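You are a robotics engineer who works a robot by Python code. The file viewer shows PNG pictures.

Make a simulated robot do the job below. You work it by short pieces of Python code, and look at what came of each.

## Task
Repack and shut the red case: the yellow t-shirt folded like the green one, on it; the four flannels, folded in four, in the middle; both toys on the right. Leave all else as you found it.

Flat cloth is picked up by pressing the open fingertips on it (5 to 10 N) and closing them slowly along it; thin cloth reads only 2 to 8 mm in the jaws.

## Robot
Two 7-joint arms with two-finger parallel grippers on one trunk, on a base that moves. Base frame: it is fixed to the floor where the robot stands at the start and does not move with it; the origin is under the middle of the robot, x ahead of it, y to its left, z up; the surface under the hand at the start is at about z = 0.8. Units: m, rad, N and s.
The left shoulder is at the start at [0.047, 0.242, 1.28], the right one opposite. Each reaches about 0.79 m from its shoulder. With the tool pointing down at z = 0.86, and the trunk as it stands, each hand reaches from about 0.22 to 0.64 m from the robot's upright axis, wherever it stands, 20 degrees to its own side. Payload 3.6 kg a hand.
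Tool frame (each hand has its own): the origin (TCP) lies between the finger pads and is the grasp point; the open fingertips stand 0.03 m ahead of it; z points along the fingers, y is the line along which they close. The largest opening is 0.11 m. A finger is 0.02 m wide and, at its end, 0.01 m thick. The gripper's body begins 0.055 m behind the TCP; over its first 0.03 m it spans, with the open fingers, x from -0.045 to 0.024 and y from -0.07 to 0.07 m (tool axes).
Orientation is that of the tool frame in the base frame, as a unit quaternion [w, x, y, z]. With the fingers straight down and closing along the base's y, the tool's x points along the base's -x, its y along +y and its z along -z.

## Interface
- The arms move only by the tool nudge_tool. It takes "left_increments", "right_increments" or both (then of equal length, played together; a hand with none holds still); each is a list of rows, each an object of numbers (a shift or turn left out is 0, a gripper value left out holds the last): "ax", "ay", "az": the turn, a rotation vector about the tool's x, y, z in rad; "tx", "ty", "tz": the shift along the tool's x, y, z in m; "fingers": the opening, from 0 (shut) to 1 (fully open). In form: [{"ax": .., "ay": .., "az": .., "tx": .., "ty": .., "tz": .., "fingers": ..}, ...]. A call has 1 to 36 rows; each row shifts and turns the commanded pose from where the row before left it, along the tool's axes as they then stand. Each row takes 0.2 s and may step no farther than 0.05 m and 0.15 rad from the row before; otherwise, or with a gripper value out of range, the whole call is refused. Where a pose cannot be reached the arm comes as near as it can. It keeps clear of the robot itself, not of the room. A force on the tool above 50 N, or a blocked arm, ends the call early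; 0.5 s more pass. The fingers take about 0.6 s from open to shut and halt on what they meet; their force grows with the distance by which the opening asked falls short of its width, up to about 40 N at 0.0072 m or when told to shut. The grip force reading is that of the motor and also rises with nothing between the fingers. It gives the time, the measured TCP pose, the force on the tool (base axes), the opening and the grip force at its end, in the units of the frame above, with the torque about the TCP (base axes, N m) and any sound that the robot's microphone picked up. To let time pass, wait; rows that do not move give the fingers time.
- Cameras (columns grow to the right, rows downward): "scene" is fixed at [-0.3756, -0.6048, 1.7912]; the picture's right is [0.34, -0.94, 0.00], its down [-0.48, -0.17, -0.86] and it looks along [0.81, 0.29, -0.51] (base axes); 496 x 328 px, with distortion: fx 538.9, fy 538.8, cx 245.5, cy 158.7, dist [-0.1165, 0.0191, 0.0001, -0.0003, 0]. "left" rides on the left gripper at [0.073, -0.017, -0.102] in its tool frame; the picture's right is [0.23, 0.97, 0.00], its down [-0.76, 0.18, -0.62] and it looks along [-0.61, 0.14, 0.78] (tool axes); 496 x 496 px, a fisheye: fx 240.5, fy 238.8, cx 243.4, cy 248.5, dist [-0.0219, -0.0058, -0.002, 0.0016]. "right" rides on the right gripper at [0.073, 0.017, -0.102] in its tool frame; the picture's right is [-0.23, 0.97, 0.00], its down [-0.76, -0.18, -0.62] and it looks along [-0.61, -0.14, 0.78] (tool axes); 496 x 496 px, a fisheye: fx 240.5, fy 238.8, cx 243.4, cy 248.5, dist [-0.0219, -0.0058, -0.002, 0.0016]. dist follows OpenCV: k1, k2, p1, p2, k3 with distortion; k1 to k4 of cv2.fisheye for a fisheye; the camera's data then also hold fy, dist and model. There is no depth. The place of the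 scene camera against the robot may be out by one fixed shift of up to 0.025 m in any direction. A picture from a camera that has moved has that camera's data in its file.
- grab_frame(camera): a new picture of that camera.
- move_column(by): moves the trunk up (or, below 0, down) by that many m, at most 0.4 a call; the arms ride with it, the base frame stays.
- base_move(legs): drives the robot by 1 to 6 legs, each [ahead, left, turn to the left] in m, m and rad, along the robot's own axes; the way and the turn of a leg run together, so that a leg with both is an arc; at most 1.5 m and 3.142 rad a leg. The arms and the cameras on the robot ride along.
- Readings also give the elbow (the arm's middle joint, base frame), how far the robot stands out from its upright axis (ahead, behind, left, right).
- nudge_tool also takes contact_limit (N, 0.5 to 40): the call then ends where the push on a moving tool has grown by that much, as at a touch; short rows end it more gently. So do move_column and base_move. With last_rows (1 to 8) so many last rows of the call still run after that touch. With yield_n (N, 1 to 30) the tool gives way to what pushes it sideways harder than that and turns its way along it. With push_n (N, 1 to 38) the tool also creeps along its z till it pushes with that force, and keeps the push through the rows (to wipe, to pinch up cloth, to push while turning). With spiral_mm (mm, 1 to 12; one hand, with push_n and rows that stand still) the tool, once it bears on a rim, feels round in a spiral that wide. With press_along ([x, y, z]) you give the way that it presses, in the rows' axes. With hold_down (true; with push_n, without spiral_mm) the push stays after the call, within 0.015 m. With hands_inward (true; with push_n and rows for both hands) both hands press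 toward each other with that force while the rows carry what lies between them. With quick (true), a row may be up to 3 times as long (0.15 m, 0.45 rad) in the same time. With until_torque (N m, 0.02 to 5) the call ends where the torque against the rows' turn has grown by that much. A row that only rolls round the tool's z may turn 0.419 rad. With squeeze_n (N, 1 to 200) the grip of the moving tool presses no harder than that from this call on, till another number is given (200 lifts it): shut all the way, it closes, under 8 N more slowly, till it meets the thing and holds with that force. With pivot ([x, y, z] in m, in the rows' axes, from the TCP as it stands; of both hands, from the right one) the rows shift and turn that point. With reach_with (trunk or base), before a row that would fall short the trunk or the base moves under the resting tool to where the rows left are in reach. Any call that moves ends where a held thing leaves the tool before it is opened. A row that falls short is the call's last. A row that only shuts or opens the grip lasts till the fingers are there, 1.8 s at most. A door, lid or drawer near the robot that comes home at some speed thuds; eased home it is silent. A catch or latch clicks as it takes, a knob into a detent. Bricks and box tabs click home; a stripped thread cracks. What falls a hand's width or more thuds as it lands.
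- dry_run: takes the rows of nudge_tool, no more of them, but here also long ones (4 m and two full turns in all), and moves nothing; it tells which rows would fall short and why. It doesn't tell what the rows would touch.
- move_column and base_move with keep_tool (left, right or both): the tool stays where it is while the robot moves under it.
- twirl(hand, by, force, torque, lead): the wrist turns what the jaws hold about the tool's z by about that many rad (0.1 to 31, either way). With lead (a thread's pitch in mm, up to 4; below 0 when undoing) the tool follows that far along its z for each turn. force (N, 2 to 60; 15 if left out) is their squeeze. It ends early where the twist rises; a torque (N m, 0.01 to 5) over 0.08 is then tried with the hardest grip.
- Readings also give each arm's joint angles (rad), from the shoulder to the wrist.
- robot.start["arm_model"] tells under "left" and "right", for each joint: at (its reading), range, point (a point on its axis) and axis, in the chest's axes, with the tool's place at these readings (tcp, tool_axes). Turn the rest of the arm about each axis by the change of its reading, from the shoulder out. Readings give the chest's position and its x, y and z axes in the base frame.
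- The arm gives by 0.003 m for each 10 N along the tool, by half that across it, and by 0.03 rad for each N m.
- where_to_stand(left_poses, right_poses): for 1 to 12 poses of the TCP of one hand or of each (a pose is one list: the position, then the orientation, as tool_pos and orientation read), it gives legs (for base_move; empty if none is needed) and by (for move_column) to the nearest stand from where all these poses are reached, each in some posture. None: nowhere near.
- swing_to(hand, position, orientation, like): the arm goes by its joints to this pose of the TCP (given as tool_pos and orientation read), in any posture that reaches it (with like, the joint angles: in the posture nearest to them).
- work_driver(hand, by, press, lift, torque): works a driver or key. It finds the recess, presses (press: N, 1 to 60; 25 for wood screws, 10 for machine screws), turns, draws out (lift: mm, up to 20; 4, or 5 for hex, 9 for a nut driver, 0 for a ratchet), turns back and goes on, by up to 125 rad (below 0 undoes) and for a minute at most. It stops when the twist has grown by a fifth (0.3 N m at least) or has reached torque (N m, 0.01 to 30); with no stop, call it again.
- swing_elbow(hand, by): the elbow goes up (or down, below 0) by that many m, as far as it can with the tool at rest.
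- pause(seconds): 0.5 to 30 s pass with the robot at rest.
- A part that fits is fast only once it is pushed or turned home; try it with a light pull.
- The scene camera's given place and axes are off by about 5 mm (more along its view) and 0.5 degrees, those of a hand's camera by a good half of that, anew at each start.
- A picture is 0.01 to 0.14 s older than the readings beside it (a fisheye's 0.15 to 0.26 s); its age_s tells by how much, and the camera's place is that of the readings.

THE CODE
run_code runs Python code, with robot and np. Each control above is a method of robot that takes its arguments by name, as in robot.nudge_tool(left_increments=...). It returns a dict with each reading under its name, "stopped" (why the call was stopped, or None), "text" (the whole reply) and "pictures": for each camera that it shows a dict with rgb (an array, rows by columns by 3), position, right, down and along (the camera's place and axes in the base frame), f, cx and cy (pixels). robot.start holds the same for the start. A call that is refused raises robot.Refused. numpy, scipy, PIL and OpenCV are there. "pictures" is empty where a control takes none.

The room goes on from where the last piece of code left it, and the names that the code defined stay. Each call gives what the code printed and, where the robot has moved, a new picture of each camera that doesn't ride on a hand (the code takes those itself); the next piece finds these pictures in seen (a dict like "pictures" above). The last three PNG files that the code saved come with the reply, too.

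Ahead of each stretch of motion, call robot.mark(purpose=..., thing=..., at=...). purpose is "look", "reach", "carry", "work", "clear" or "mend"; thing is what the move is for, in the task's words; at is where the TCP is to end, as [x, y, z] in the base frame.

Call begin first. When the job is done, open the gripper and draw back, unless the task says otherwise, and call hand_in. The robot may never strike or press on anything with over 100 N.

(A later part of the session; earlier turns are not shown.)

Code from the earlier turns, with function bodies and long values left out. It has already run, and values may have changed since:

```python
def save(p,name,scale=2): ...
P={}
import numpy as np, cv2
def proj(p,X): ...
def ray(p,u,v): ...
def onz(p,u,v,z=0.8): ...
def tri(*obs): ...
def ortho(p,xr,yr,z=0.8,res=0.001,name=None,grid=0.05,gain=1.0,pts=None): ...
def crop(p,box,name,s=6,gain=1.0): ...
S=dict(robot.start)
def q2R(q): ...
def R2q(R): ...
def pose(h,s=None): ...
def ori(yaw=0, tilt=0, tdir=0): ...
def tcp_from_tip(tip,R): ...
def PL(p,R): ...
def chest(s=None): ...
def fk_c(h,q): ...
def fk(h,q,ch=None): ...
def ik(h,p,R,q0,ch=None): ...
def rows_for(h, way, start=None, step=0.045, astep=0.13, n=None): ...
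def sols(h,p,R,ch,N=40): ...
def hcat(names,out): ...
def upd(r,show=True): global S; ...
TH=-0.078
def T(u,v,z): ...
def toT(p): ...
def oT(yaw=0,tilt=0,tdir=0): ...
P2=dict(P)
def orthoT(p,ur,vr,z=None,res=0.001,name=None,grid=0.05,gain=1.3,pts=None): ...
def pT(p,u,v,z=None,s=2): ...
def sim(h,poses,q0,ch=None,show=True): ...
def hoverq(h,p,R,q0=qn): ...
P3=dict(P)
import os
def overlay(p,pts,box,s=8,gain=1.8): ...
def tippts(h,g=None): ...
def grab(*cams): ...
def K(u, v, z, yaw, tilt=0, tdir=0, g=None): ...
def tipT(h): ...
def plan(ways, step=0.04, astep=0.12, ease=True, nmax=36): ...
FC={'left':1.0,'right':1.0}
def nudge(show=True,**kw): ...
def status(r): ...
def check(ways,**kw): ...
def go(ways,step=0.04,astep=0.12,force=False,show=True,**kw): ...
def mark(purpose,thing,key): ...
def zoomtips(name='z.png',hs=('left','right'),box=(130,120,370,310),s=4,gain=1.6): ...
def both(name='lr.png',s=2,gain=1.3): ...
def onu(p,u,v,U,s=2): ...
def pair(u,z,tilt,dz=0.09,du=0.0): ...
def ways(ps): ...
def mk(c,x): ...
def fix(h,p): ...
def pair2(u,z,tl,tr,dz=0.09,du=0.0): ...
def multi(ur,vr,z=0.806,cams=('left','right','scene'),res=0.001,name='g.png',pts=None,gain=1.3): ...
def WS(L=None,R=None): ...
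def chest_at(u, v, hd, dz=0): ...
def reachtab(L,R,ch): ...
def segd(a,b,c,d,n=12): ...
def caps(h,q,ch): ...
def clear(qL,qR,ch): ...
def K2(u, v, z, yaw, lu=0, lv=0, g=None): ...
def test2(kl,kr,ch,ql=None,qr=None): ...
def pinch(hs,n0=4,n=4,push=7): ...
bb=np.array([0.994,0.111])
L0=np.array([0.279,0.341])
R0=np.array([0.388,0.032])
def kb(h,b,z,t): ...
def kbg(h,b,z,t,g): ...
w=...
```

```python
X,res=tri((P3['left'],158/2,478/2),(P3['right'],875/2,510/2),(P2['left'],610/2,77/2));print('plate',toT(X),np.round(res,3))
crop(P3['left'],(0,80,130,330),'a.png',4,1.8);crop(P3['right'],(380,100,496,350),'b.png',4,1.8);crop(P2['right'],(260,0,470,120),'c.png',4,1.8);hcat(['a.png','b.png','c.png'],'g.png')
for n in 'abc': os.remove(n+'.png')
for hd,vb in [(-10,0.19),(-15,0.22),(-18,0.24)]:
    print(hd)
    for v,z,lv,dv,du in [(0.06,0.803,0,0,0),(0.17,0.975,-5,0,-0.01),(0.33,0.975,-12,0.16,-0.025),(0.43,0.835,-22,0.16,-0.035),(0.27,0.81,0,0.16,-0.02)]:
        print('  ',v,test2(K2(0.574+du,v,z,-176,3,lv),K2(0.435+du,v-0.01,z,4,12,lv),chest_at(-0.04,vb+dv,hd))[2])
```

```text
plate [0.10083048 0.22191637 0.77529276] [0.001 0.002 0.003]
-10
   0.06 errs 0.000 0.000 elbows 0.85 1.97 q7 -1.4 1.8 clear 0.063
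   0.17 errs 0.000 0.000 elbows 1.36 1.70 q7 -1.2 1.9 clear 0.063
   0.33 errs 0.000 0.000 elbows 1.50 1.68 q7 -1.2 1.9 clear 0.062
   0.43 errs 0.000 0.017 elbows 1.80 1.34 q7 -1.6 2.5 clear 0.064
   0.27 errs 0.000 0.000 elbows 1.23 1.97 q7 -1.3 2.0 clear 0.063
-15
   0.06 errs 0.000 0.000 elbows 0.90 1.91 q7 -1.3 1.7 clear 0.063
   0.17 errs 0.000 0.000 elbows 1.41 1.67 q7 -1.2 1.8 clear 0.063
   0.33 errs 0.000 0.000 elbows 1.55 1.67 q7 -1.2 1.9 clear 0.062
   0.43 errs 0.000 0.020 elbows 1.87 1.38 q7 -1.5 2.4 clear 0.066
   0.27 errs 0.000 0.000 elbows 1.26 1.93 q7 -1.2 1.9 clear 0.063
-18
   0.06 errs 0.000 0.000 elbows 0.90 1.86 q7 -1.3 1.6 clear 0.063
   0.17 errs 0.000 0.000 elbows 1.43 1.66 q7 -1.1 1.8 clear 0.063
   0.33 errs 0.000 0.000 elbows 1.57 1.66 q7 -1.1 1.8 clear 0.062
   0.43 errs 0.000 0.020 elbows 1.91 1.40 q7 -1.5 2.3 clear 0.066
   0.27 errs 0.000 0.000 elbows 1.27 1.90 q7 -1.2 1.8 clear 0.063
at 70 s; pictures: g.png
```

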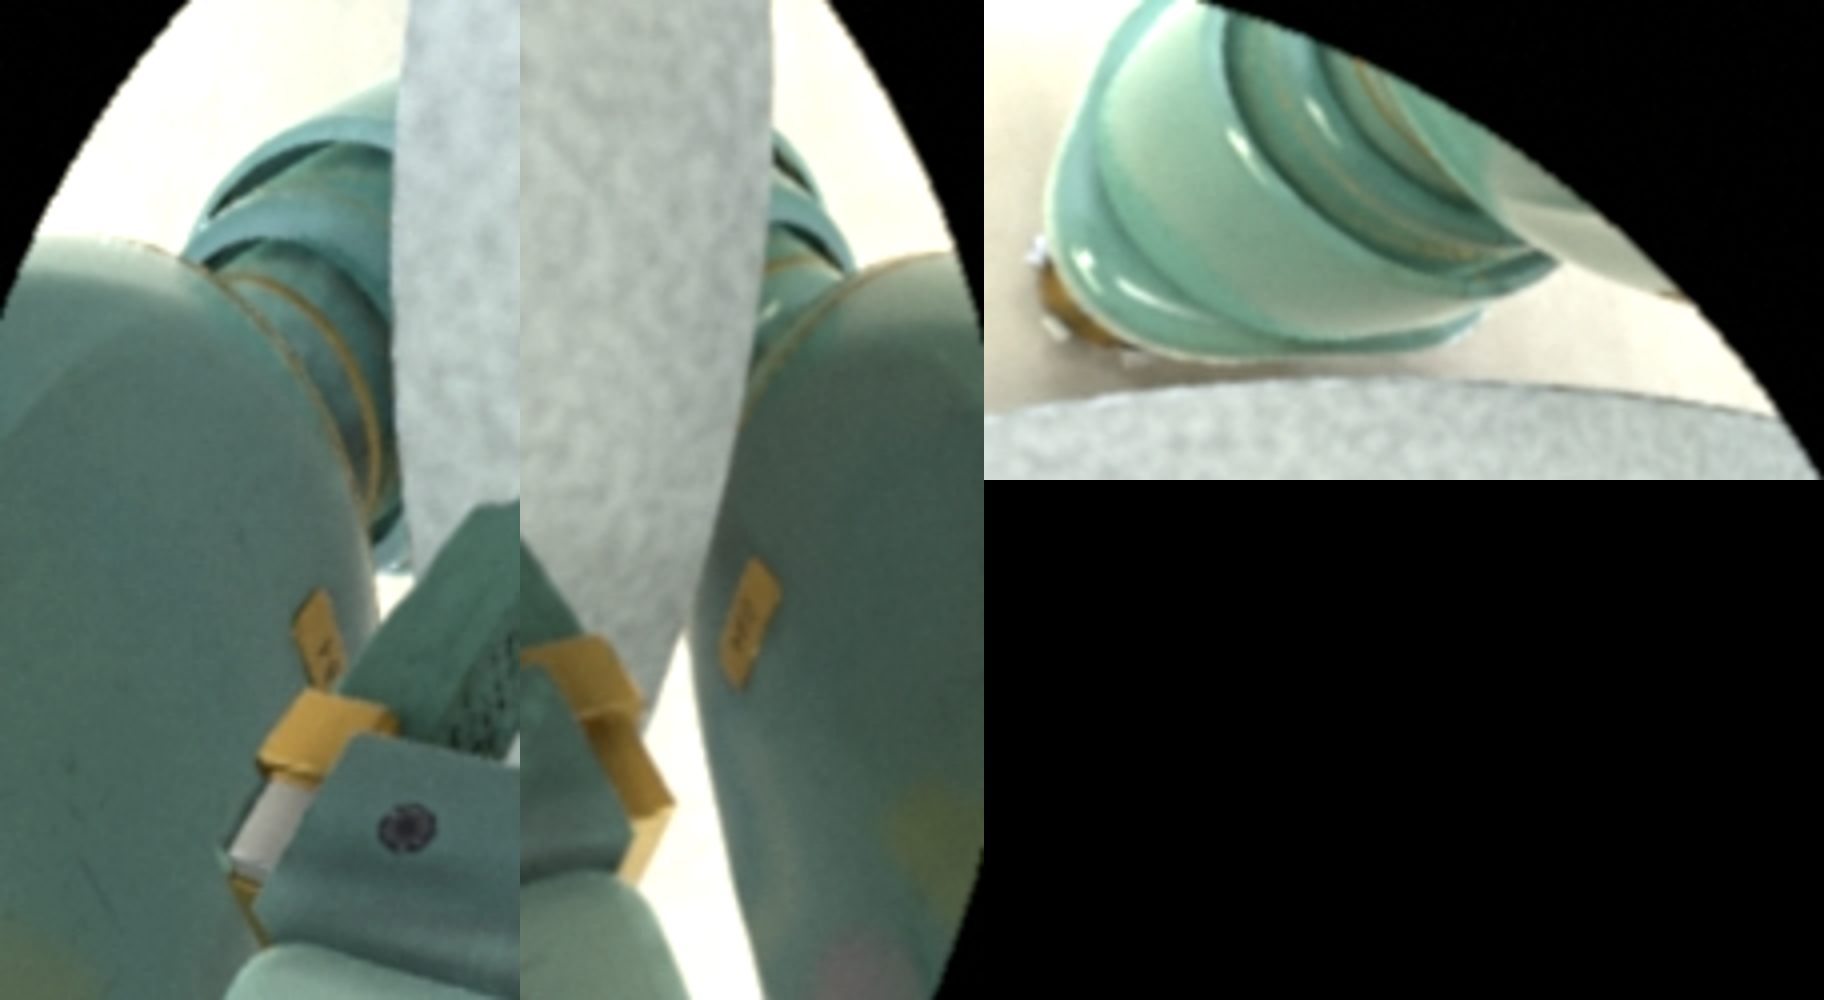

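```python
def baseT():
    x,y,th=S['robot x, y, heading'];t=toT([x,y,0]);return np.array([t[0],t[1],np.degrees(th-TH)])
def legs_to(*tg):
    u,v,hd=baseT();legs=[]
    for U,V,HD in tg:
        dth=np.radians(HD-hd);a=np.radians(hd)+dth/2
        d=np.array([U-u,V-v]);k=np.sinc(dth/2/np.pi)
        legs.append([float((d[0]*np.cos(a)+d[1]*np.sin(a))/k),float((-d[0]*np.sin(a)+d[1]*np.cos(a))/k),float(dth)]);u,v,hd=U,V,HD
    return legs
def drive(*tg,**kw):
    r=robot.base_move(legs=legs_to(*tg),**kw);upd(r,False);status(r);print('  base',baseT().round(3));return r
hL=K2(0.574,0.066,0.87,-176,3,0,g=0.036);hR=K2(0.435,0.056,0.87,4,12,0,g=0.036)
mark('reach','yellow t-shirt',hL)
drive((-0.045,0.205,-12))
w={'left':[hL],'right':[hR]}
check(w)
```

```text
t 71.5 stopped: None
  left tip [0.5745 0.187  0.9499] F [0.2, 0.4, 0.2] gap 0.0348 0.0 q [1.87, 0.32, -1.32, 1.25, 2.38, -2.33, -0.22]
  right tip [ 0.4068 -0.0732  0.9494] F [-0.2, 0.0, 0.1] gap 0.0354 0.0 q [2.06, 0.77, -1.55, 1.96, 2.38, -2.0, 0.73]
  base [ -0.044   0.206 -11.746]
9 rows: every row is in reach
at 72 s; pictures: scene
```

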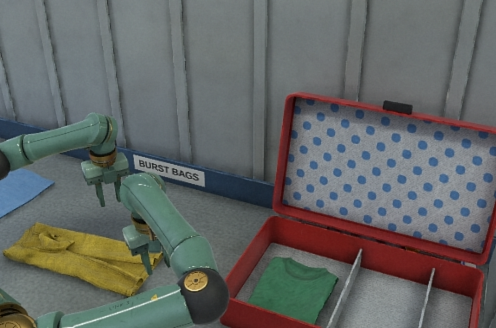

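```python
go(w)
grab('left','right','scene');both();multi((0.35,0.65),(-0.05,0.25),z=0.811,res=0.0005)
```

```text
t 73.8 stopped: None
  left tip [0.5735 0.0658 0.8696] F [-0.2, -0.1, 0.1] gap 0.0348 0.1 q [1.66, -0.09, -1.11, 0.87, 1.87, -2.23, -1.22]
  right tip [0.4347 0.0558 0.8693] F [-0.1, -0.2, 0.1] gap 0.0354 0.1 q [2.01, 0.41, -1.74, 1.94, 1.97, -1.64, 1.76]
  ["left joints allow a turn about the tool's z of: [1.745, -4.363]", "right joints allow a turn about the tool's z of: [1.92, -5.236]"]
at 74 s; pictures: scene, lr.png, g.png
```

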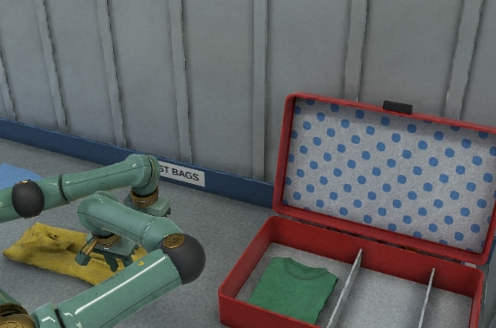

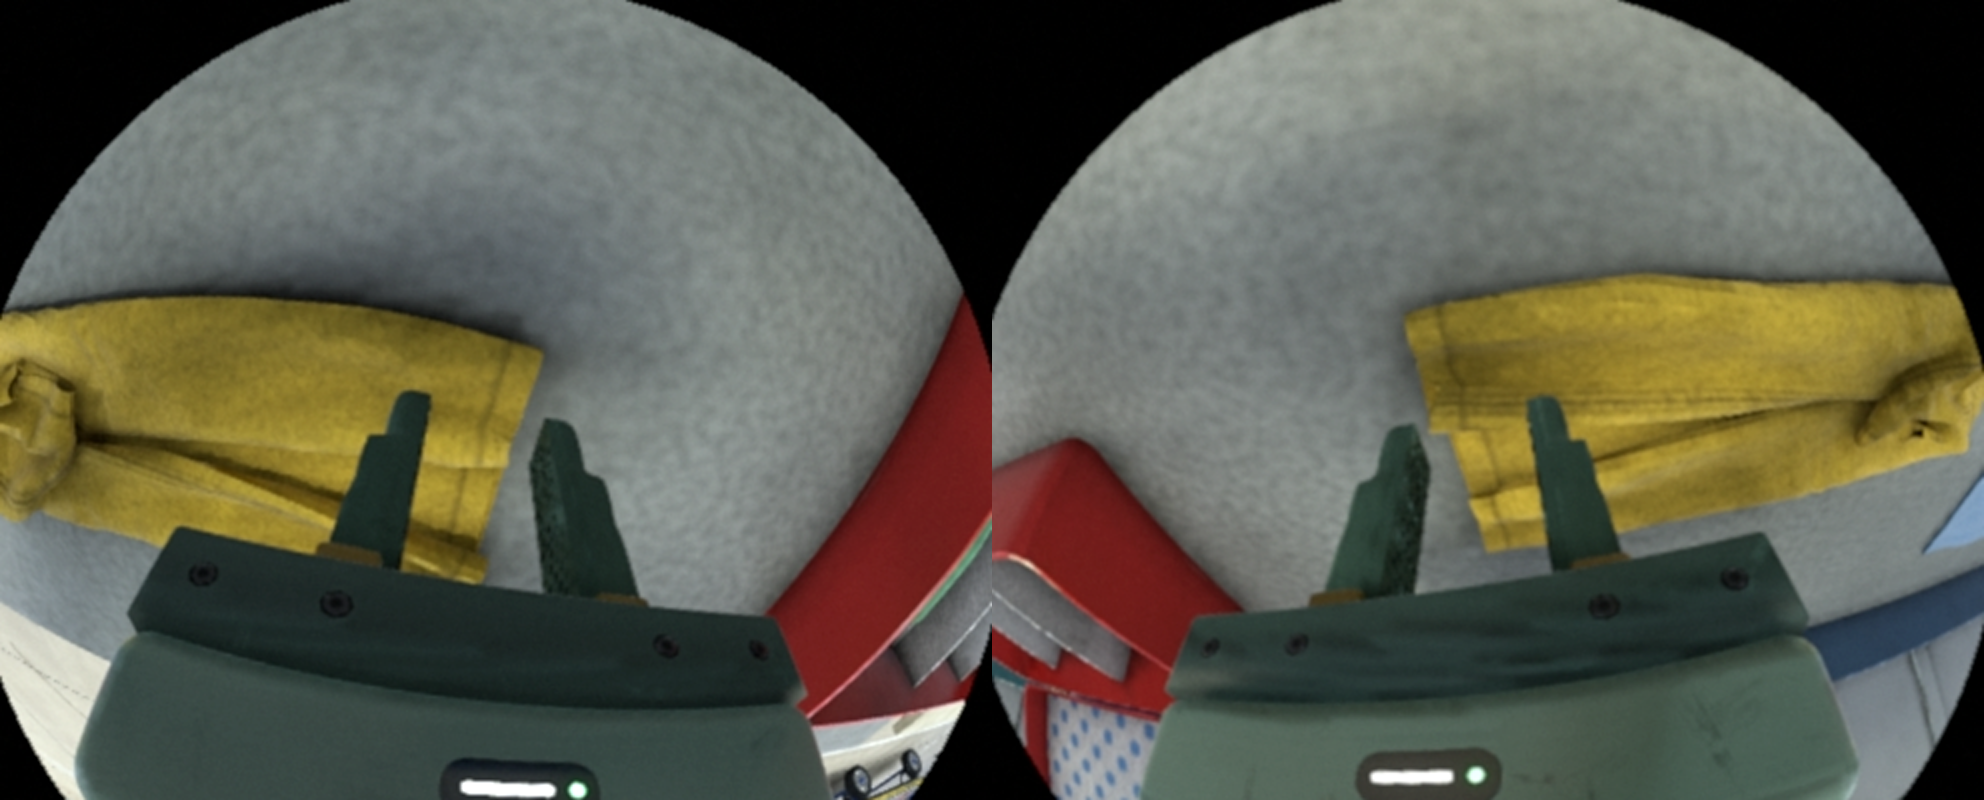

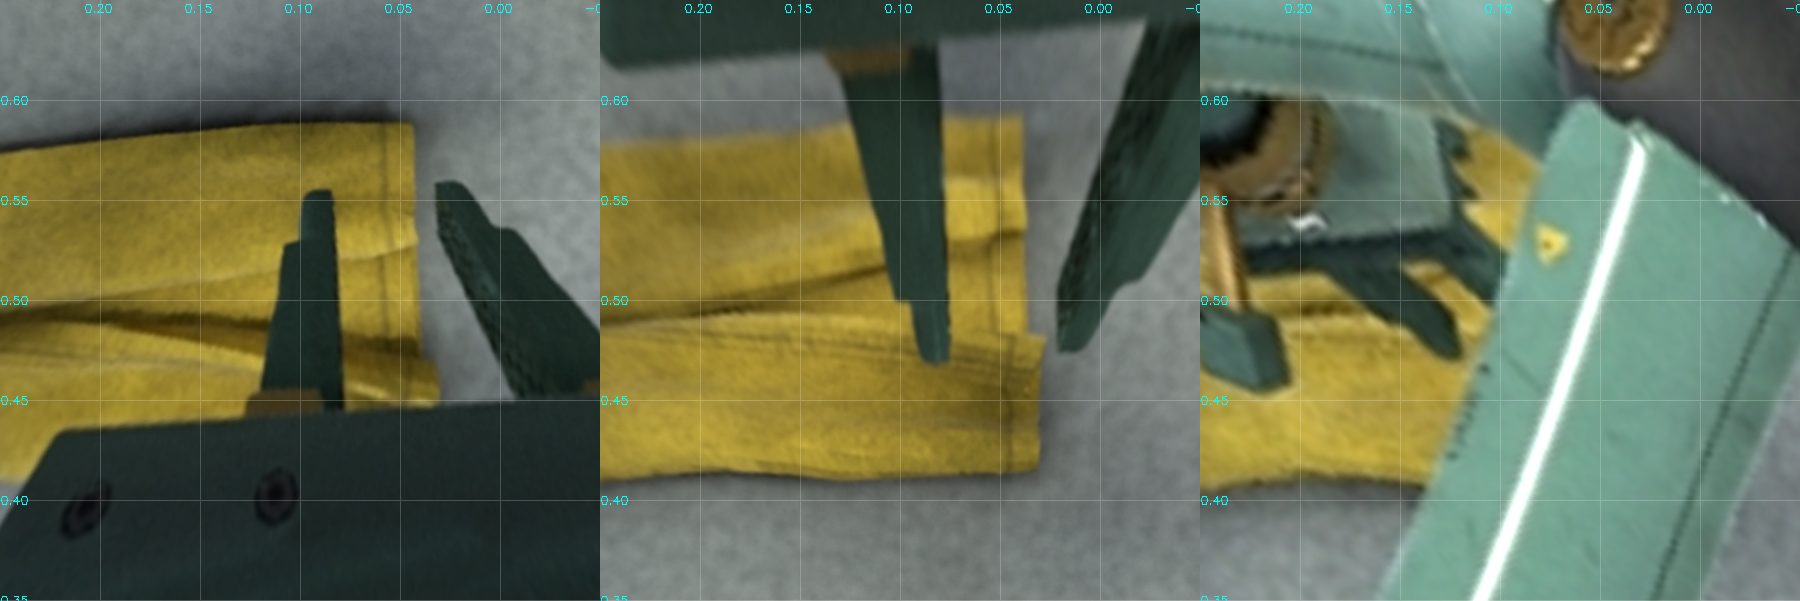

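```python
kL=K2(0.574,0.069,0.811,-177,1,0,g=0.036);kR=K2(0.433,0.057,0.812,3,7,0,g=0.036)
mark('reach','yellow t-shirt',kL)
go({'left':[kL],'right':[kR]},step=0.02,show=False)
def pinch(hs,n0=4,n=3,push=7):
    kw={}
    for h in hs:
        f0=FC[h];kw[h+'_increments']=[{}]*n0+[{'fingers':float(f0*(1-(i+1)/n))} for i in range(n)]+[{'fingers':0.0}]*2
    return nudge(push_n=push,**kw)
robot.mark(purpose='work',thing='yellow t-shirt',at=S['left_tool_pos'])
r=pinch(['left','right'],n=4)
grab('left','right');zoomtips()
```

```text
t 78.5 stopped: None
  left tip [0.5742 0.0687 0.8072] F [0.4, 0.7, 5.5] gap 0.0024 24.8 q [1.55, -0.1, -1.12, 0.81, 1.72, -2.08, -1.36]
  right tip [0.4343 0.0571 0.8068] F [-0.4, -0.9, 8.5] gap 0.003 40.3 q [1.88, 0.38, -1.79, 1.85, 1.9, -1.59, 1.71]
  ["left joints allow a turn about the tool's z of: [1.571, -4.363]", "right joints allow a turn about the tool's z of: [1.396, -4.887]"]
at 78 s; pictures: scene, z.png
```

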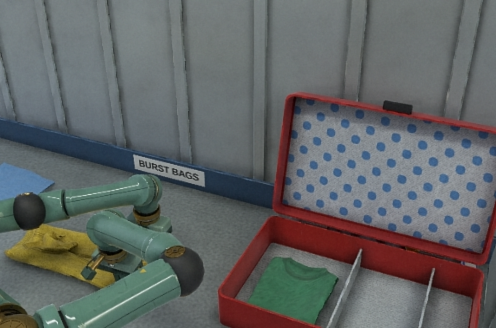

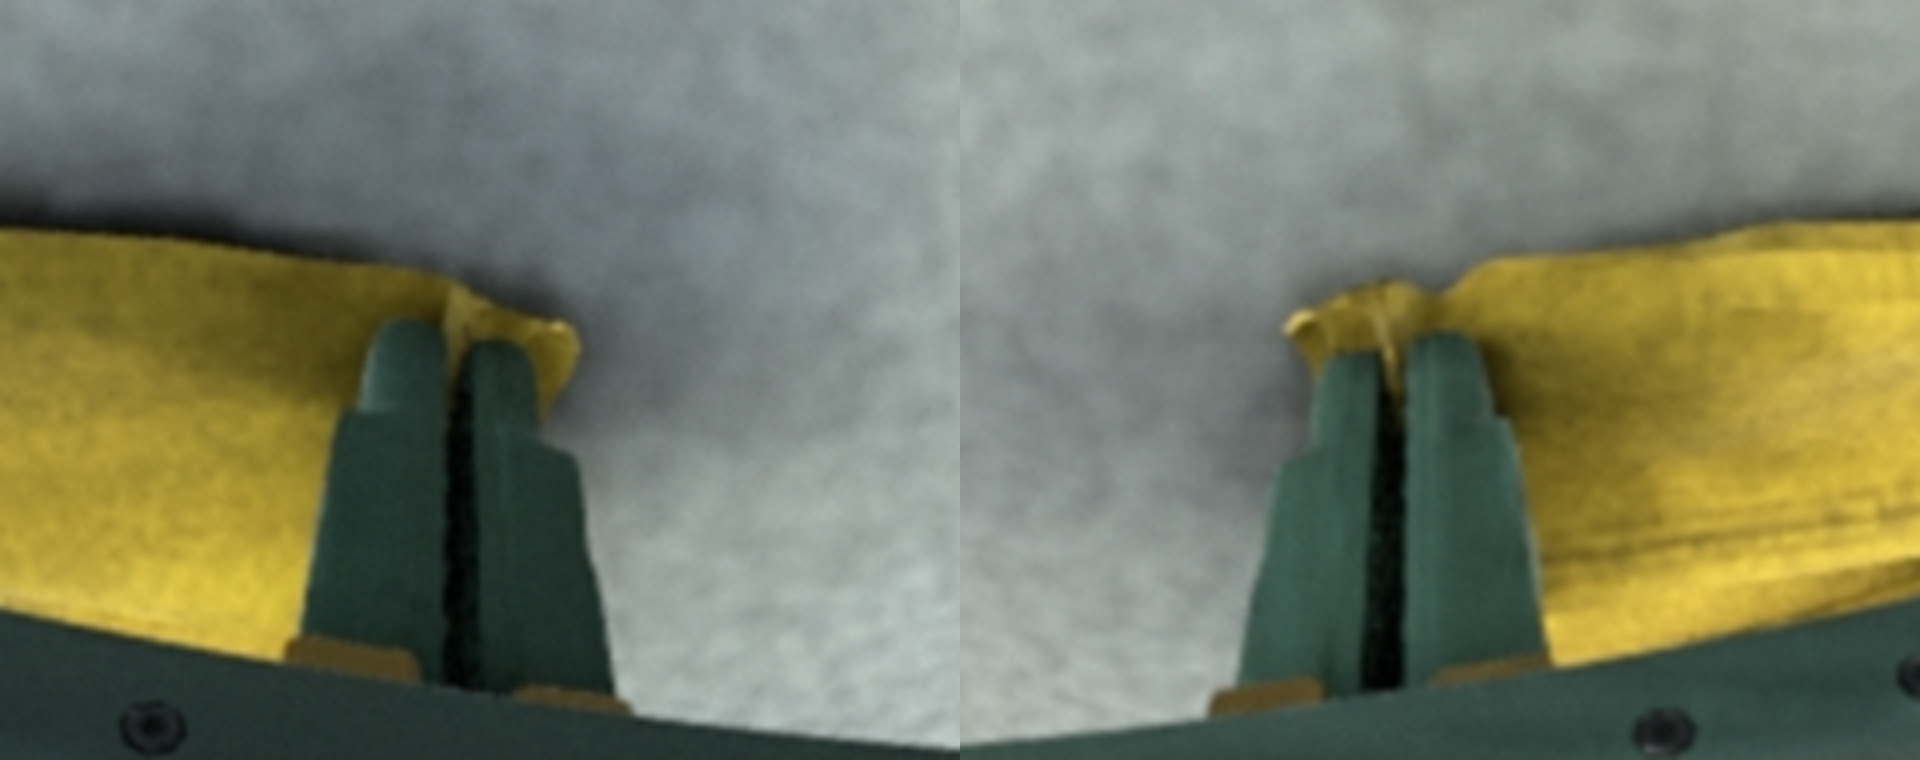

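```python
def hemk(v,z,lv,lr=10,g=None):
    du=-0.034*(v-0.063)/0.35
    return K2(0.573+du,v+0.006,z,-176,1,lv,g),K2(0.435+du,v-0.006,z,4,lr,lv,g)
w=ways([hemk(0.068,0.84,0,8),hemk(0.10,0.90,-3),hemk(0.163,0.957,-6)])
mark('work','yellow t-shirt',hemk(0.413,0.845,-20)[0])
go(w,step=0.022)
grab('left','right','scene');both()
```

```text
t 80.8 stopped: None
  left tip [0.5641 0.1693 0.9545] F [0.2, 0.4, 0.5] gap 0.0024 24.3 q [1.74, 0.31, -1.1, 1.34, 2.31, -2.4, -0.97]
  right tip [0.4253 0.1561 0.9541] F [0.3, 0.1, -0.5] gap 0.003 39.7 q [2.26, 0.04, -1.71, 1.67, 2.35, -1.78, 1.86]
  ["left joints allow a turn about the tool's z of: [2.269, -4.712]", "right joints allow a turn about the tool's z of: [1.745, -5.585]"]
at 83 s; pictures: scene, lr.png
```

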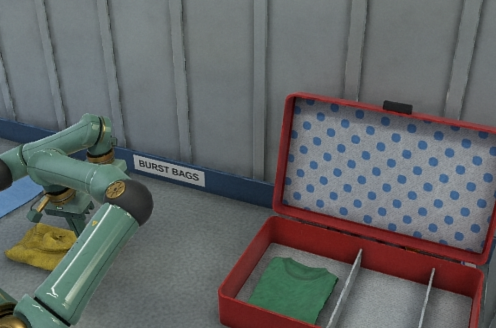

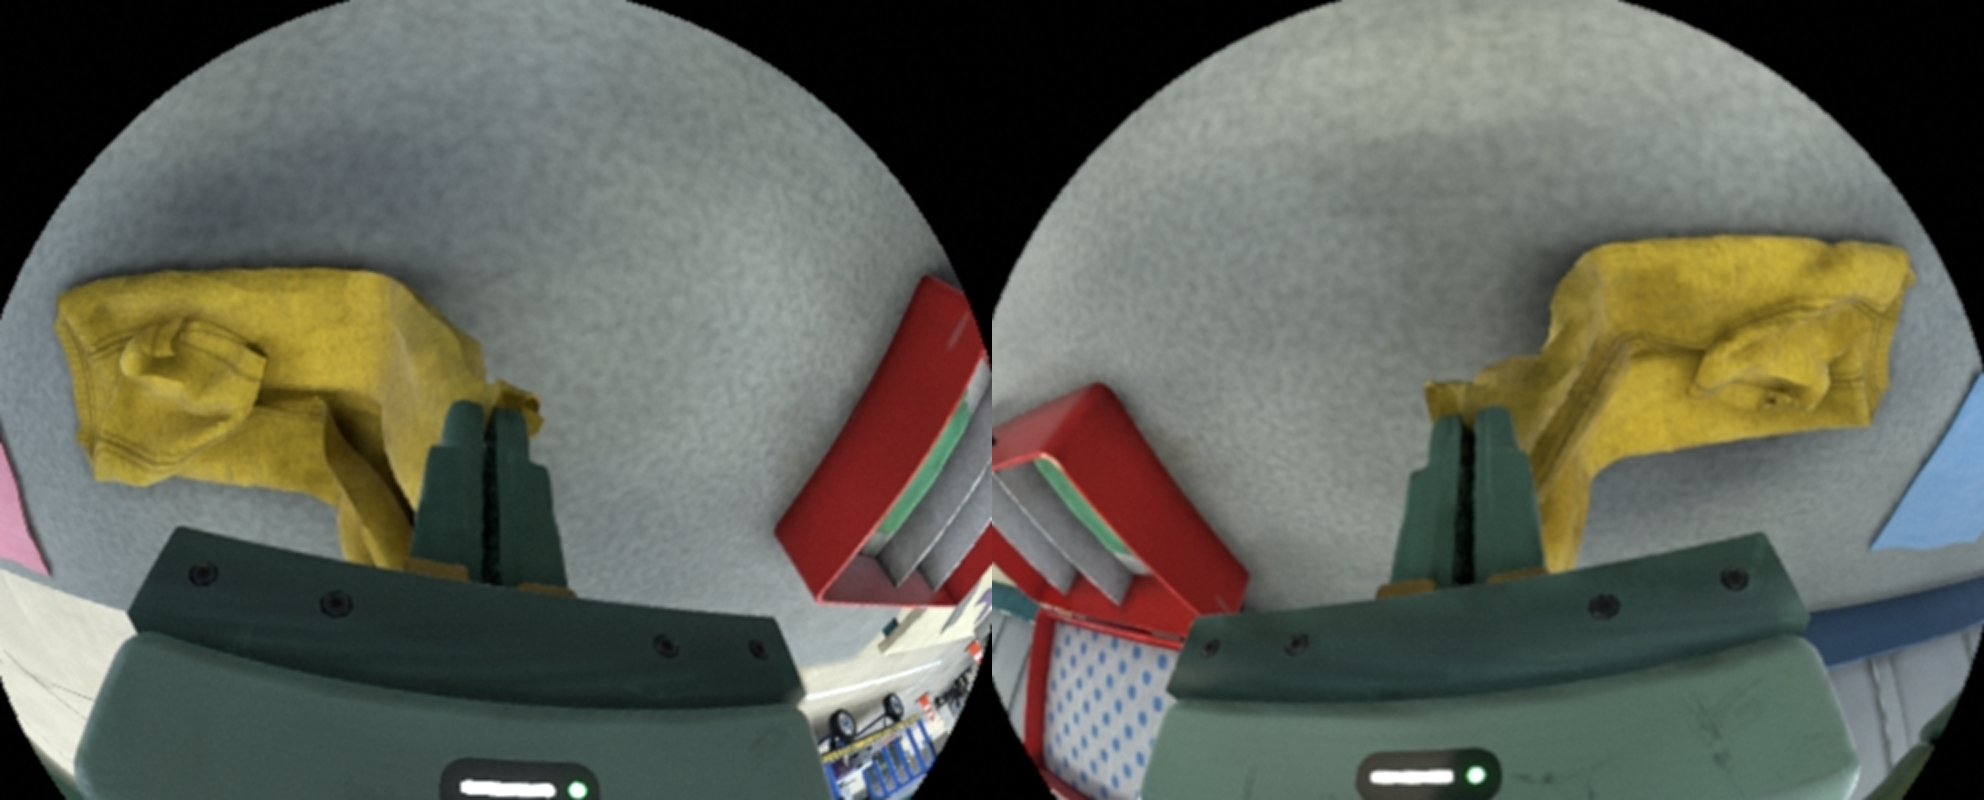

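```python
b=baseT()
drive((b[0]-0.008,b[1]+0.165,b[2]))
w=ways([hemk(0.375,0.915,-11),hemk(0.408,0.85,-15)])
check(w)
```

```text
t 86.0 stopped: None
  left tip [0.5567 0.3379 0.9542] F [0.1, 0.2, 0.1] gap 0.0024 24.0 q [1.74, 0.31, -1.1, 1.34, 2.31, -2.4, -0.97]
  right tip [0.4181 0.3249 0.954 ] F [0.2, 0.1, -0.3] gap 0.003 40.4 q [2.26, 0.04, -1.71, 1.67, 2.35, -1.78, 1.86]
  base [ -0.049   0.372 -11.803]
5 rows: every row is in reach
at 86 s; pictures: scene
```

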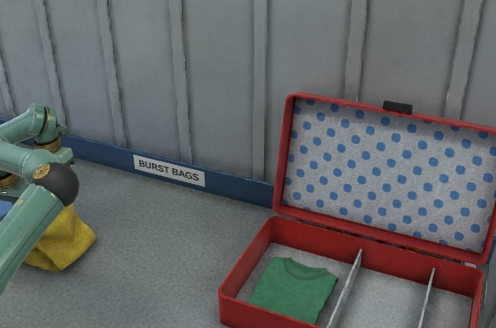

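```python
go(w,step=0.02)
grab('left','right','scene');both();multi((0.3,0.65),(0.17,0.55),z=0.815,res=0.0007)
```

```text
t 88.3 stopped: None
  left tip [0.5395 0.414  0.8499] F [-0.3, 0.7, 0.6] gap 0.0024 24.3 q [1.3, 0.59, -0.84, 1.69, 2.03, -2.19, -1.21]
  right tip [0.4009 0.4018 0.8502] F [0.2, 0.2, -0.1] gap 0.003 40.2 q [2.13, -0.35, -1.89, 1.43, 2.27, -1.74, 1.97]
  ["left joints allow a turn about the tool's z of: [2.094, -4.538]", "right joints allow a turn about the tool's z of: [1.047, -5.585]"]
at 91 s; pictures: scene, lr.png, g.png
```

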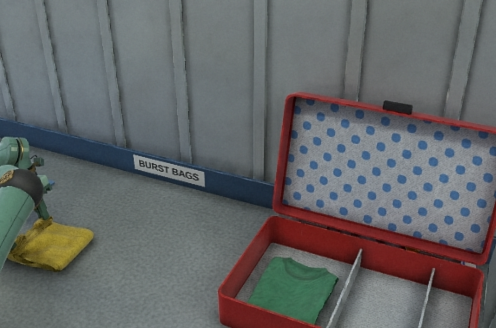

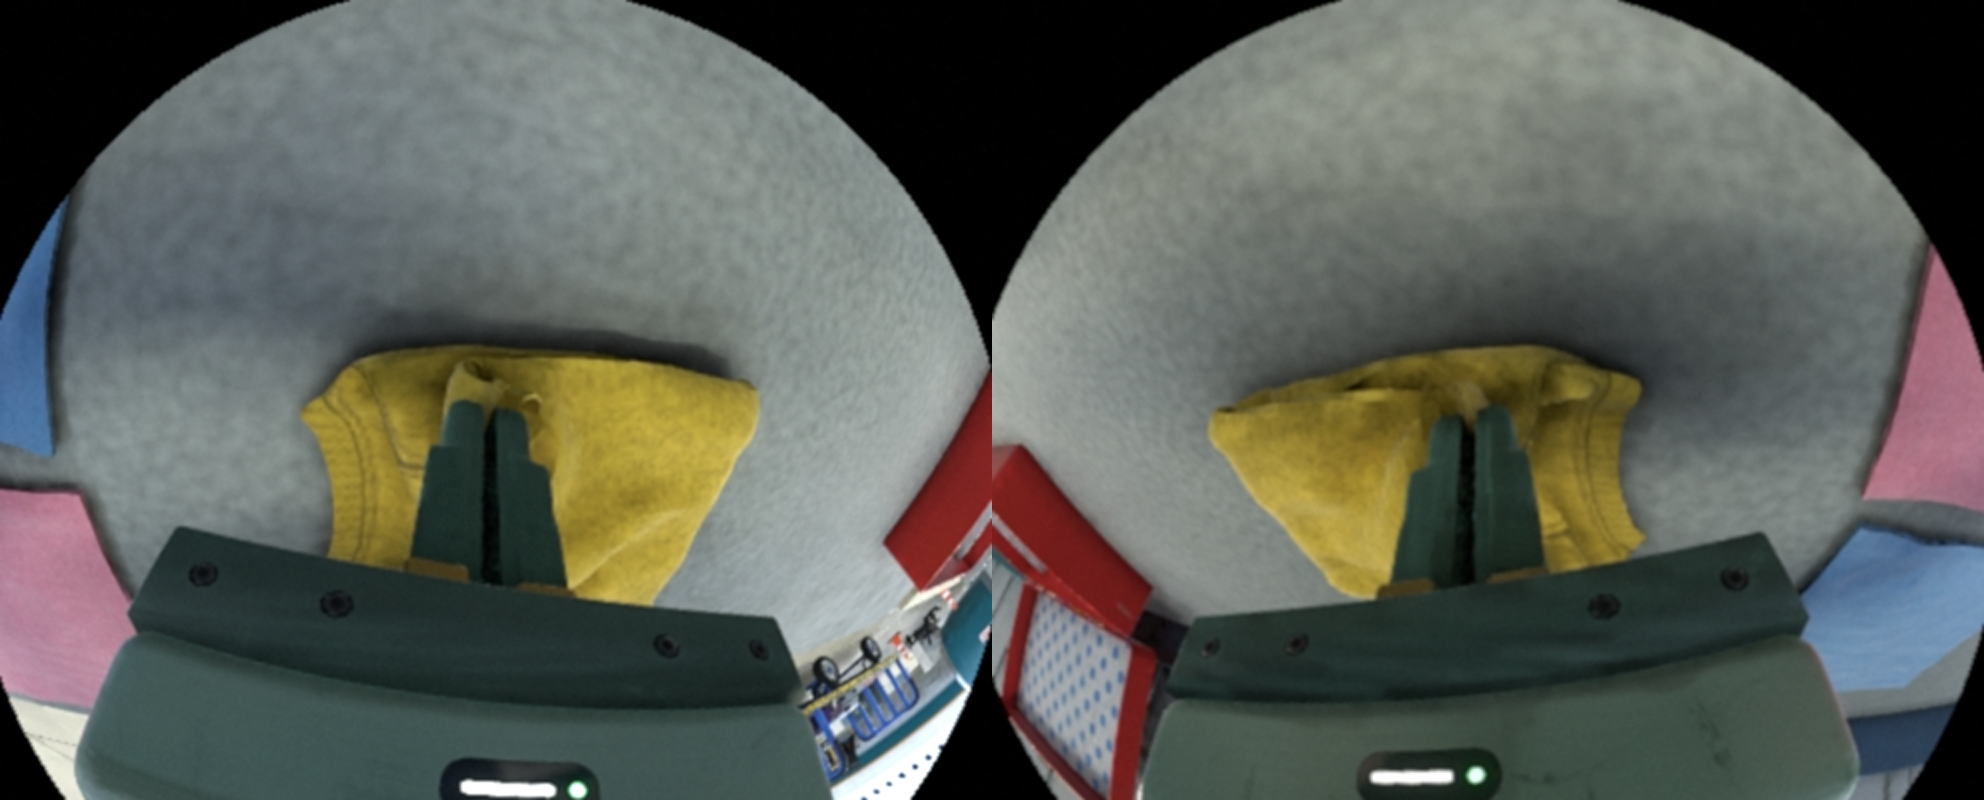

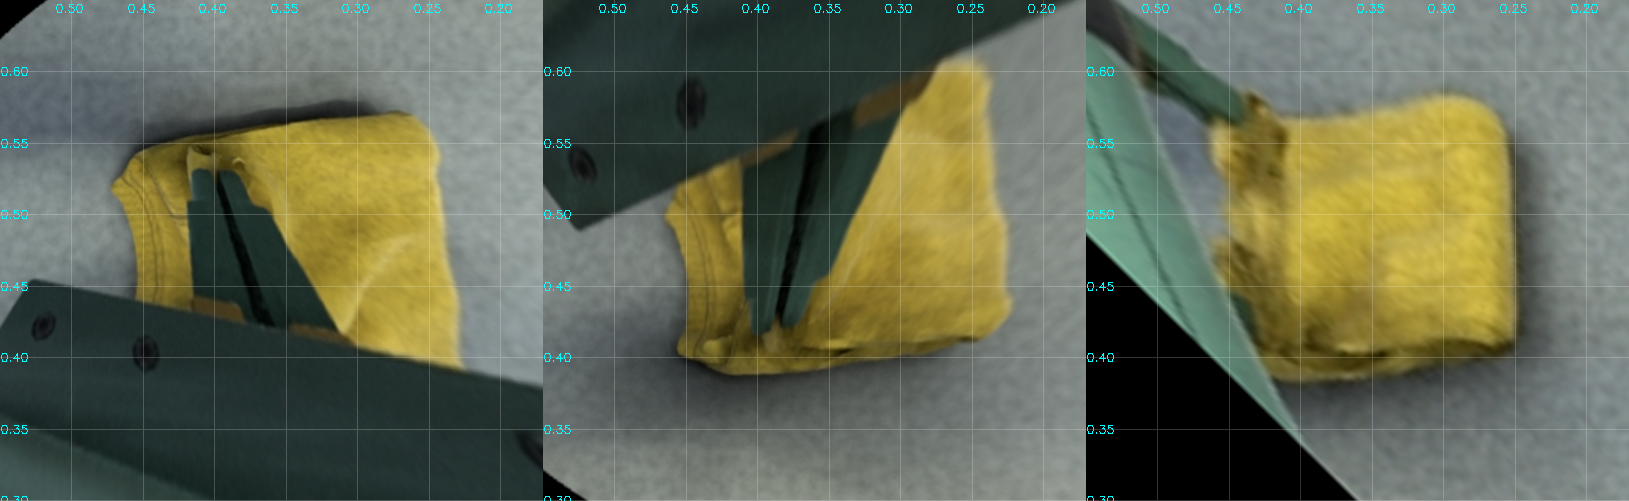

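```python
zoomtips('z.png',box=(140,150,340,310),s=5,gain=1.7)
crop(P['scene'],(0,200,110,285),'a.png',10,1.6)
crop(P['right'],(30,270,130,380),'b.png',8,2.5)
```

```text
at 91 s; pictures: z.png, a.png, b.png
```

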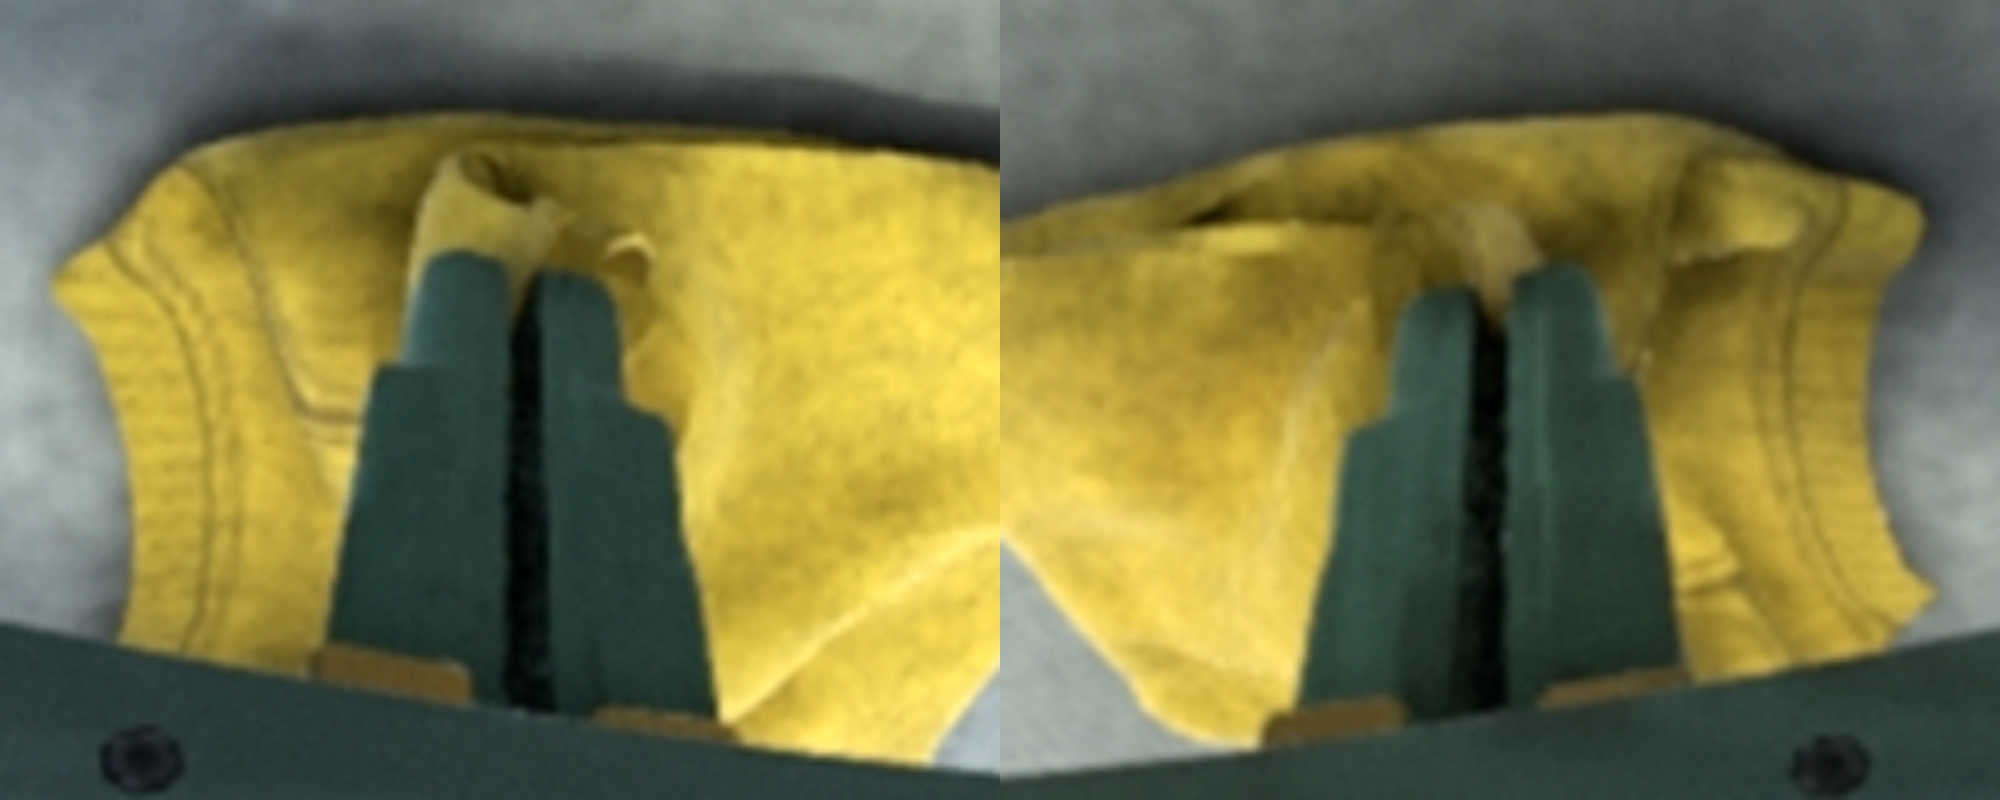

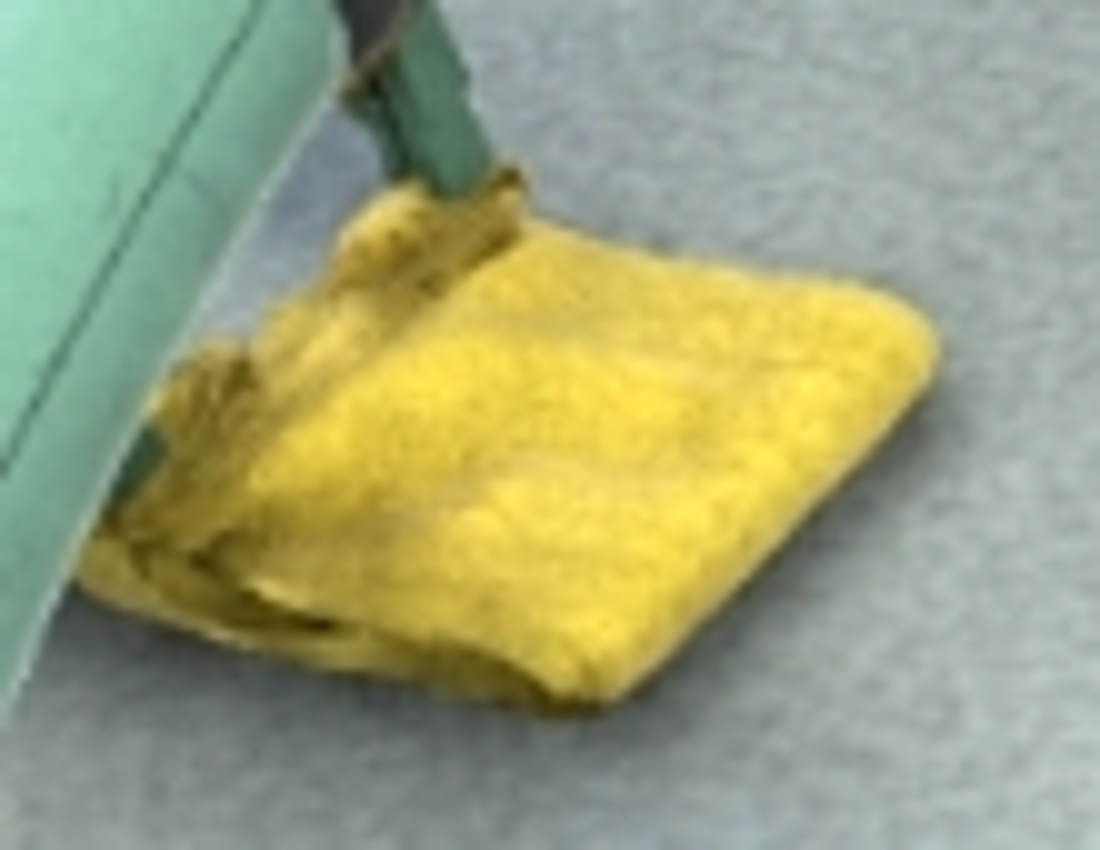

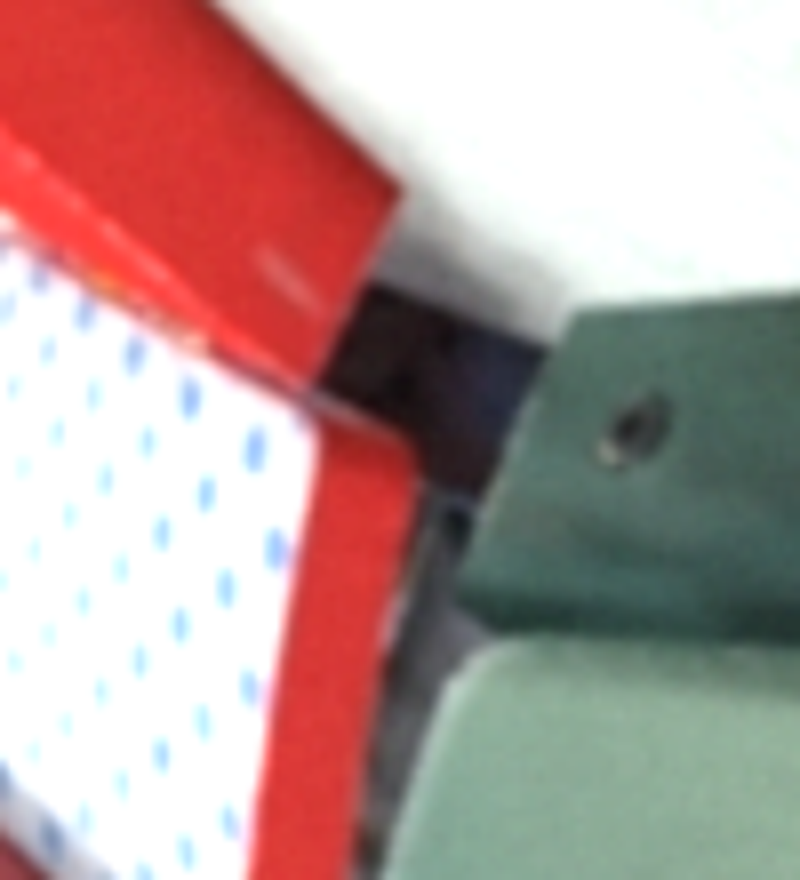

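```python
w=ways([hemk(0.424,0.836,-19)])
go(w,step=0.012,show=False,force=True)
mark('clear','yellow t-shirt',hemk(0.3,0.93,0)[0])
nudge(left_increments=[{'fingers':0.22}],right_increments=[{'fingers':0.22}],show=False)
w=ways([hemk(0.458,0.837,-16,g=0.025),hemk(0.462,0.875,-8,g=0.035),hemk(0.39,0.93,-2,g=0.045),hemk(0.29,0.92,0,g=0.05)])
go(w,step=0.025,force=True)
grab('left','right','scene');both();multi((0.3,0.65),(0.17,0.55),z=0.82,res=0.0007)
```

```text
DRY: right hand would fall short: row 1, 2 (row 1: joint 2 at its end (1 is at the shoulder); short by 0.017 m and 0.017 rad; another posture of the arm reaches the last pose; with reach_with the robot looks for a place from which the rows are in reach)
t 96.9 stopped: None
  left tip [0.536  0.449  0.8364] F [-0.3, 0.6, 0.6] gap 0.0243 0.1 q [1.18, 0.69, -0.74, 1.76, 2.01, -2.12, -1.33]
  right tip [0.4007 0.42   0.8361] F [-0.2, 0.2, 0.1] gap 0.024 0.0 q [1.68, -0.41, -1.54, 1.27, 2.17, -2.48, 2.34]
  ['right hand out of reach, approached as far as the arm can: row 1 (row 1: joint 2 at its end (1 is at the shoulder); short by 0.017 m and 0.017 rad)', "left joints allow a turn about the tool's z of: [1.92, -4.538]", "right joints allow a turn about the tool's z of: [0.698, -5.411]"]
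at 97 s; pictures: scene, lr.png, g.png
```

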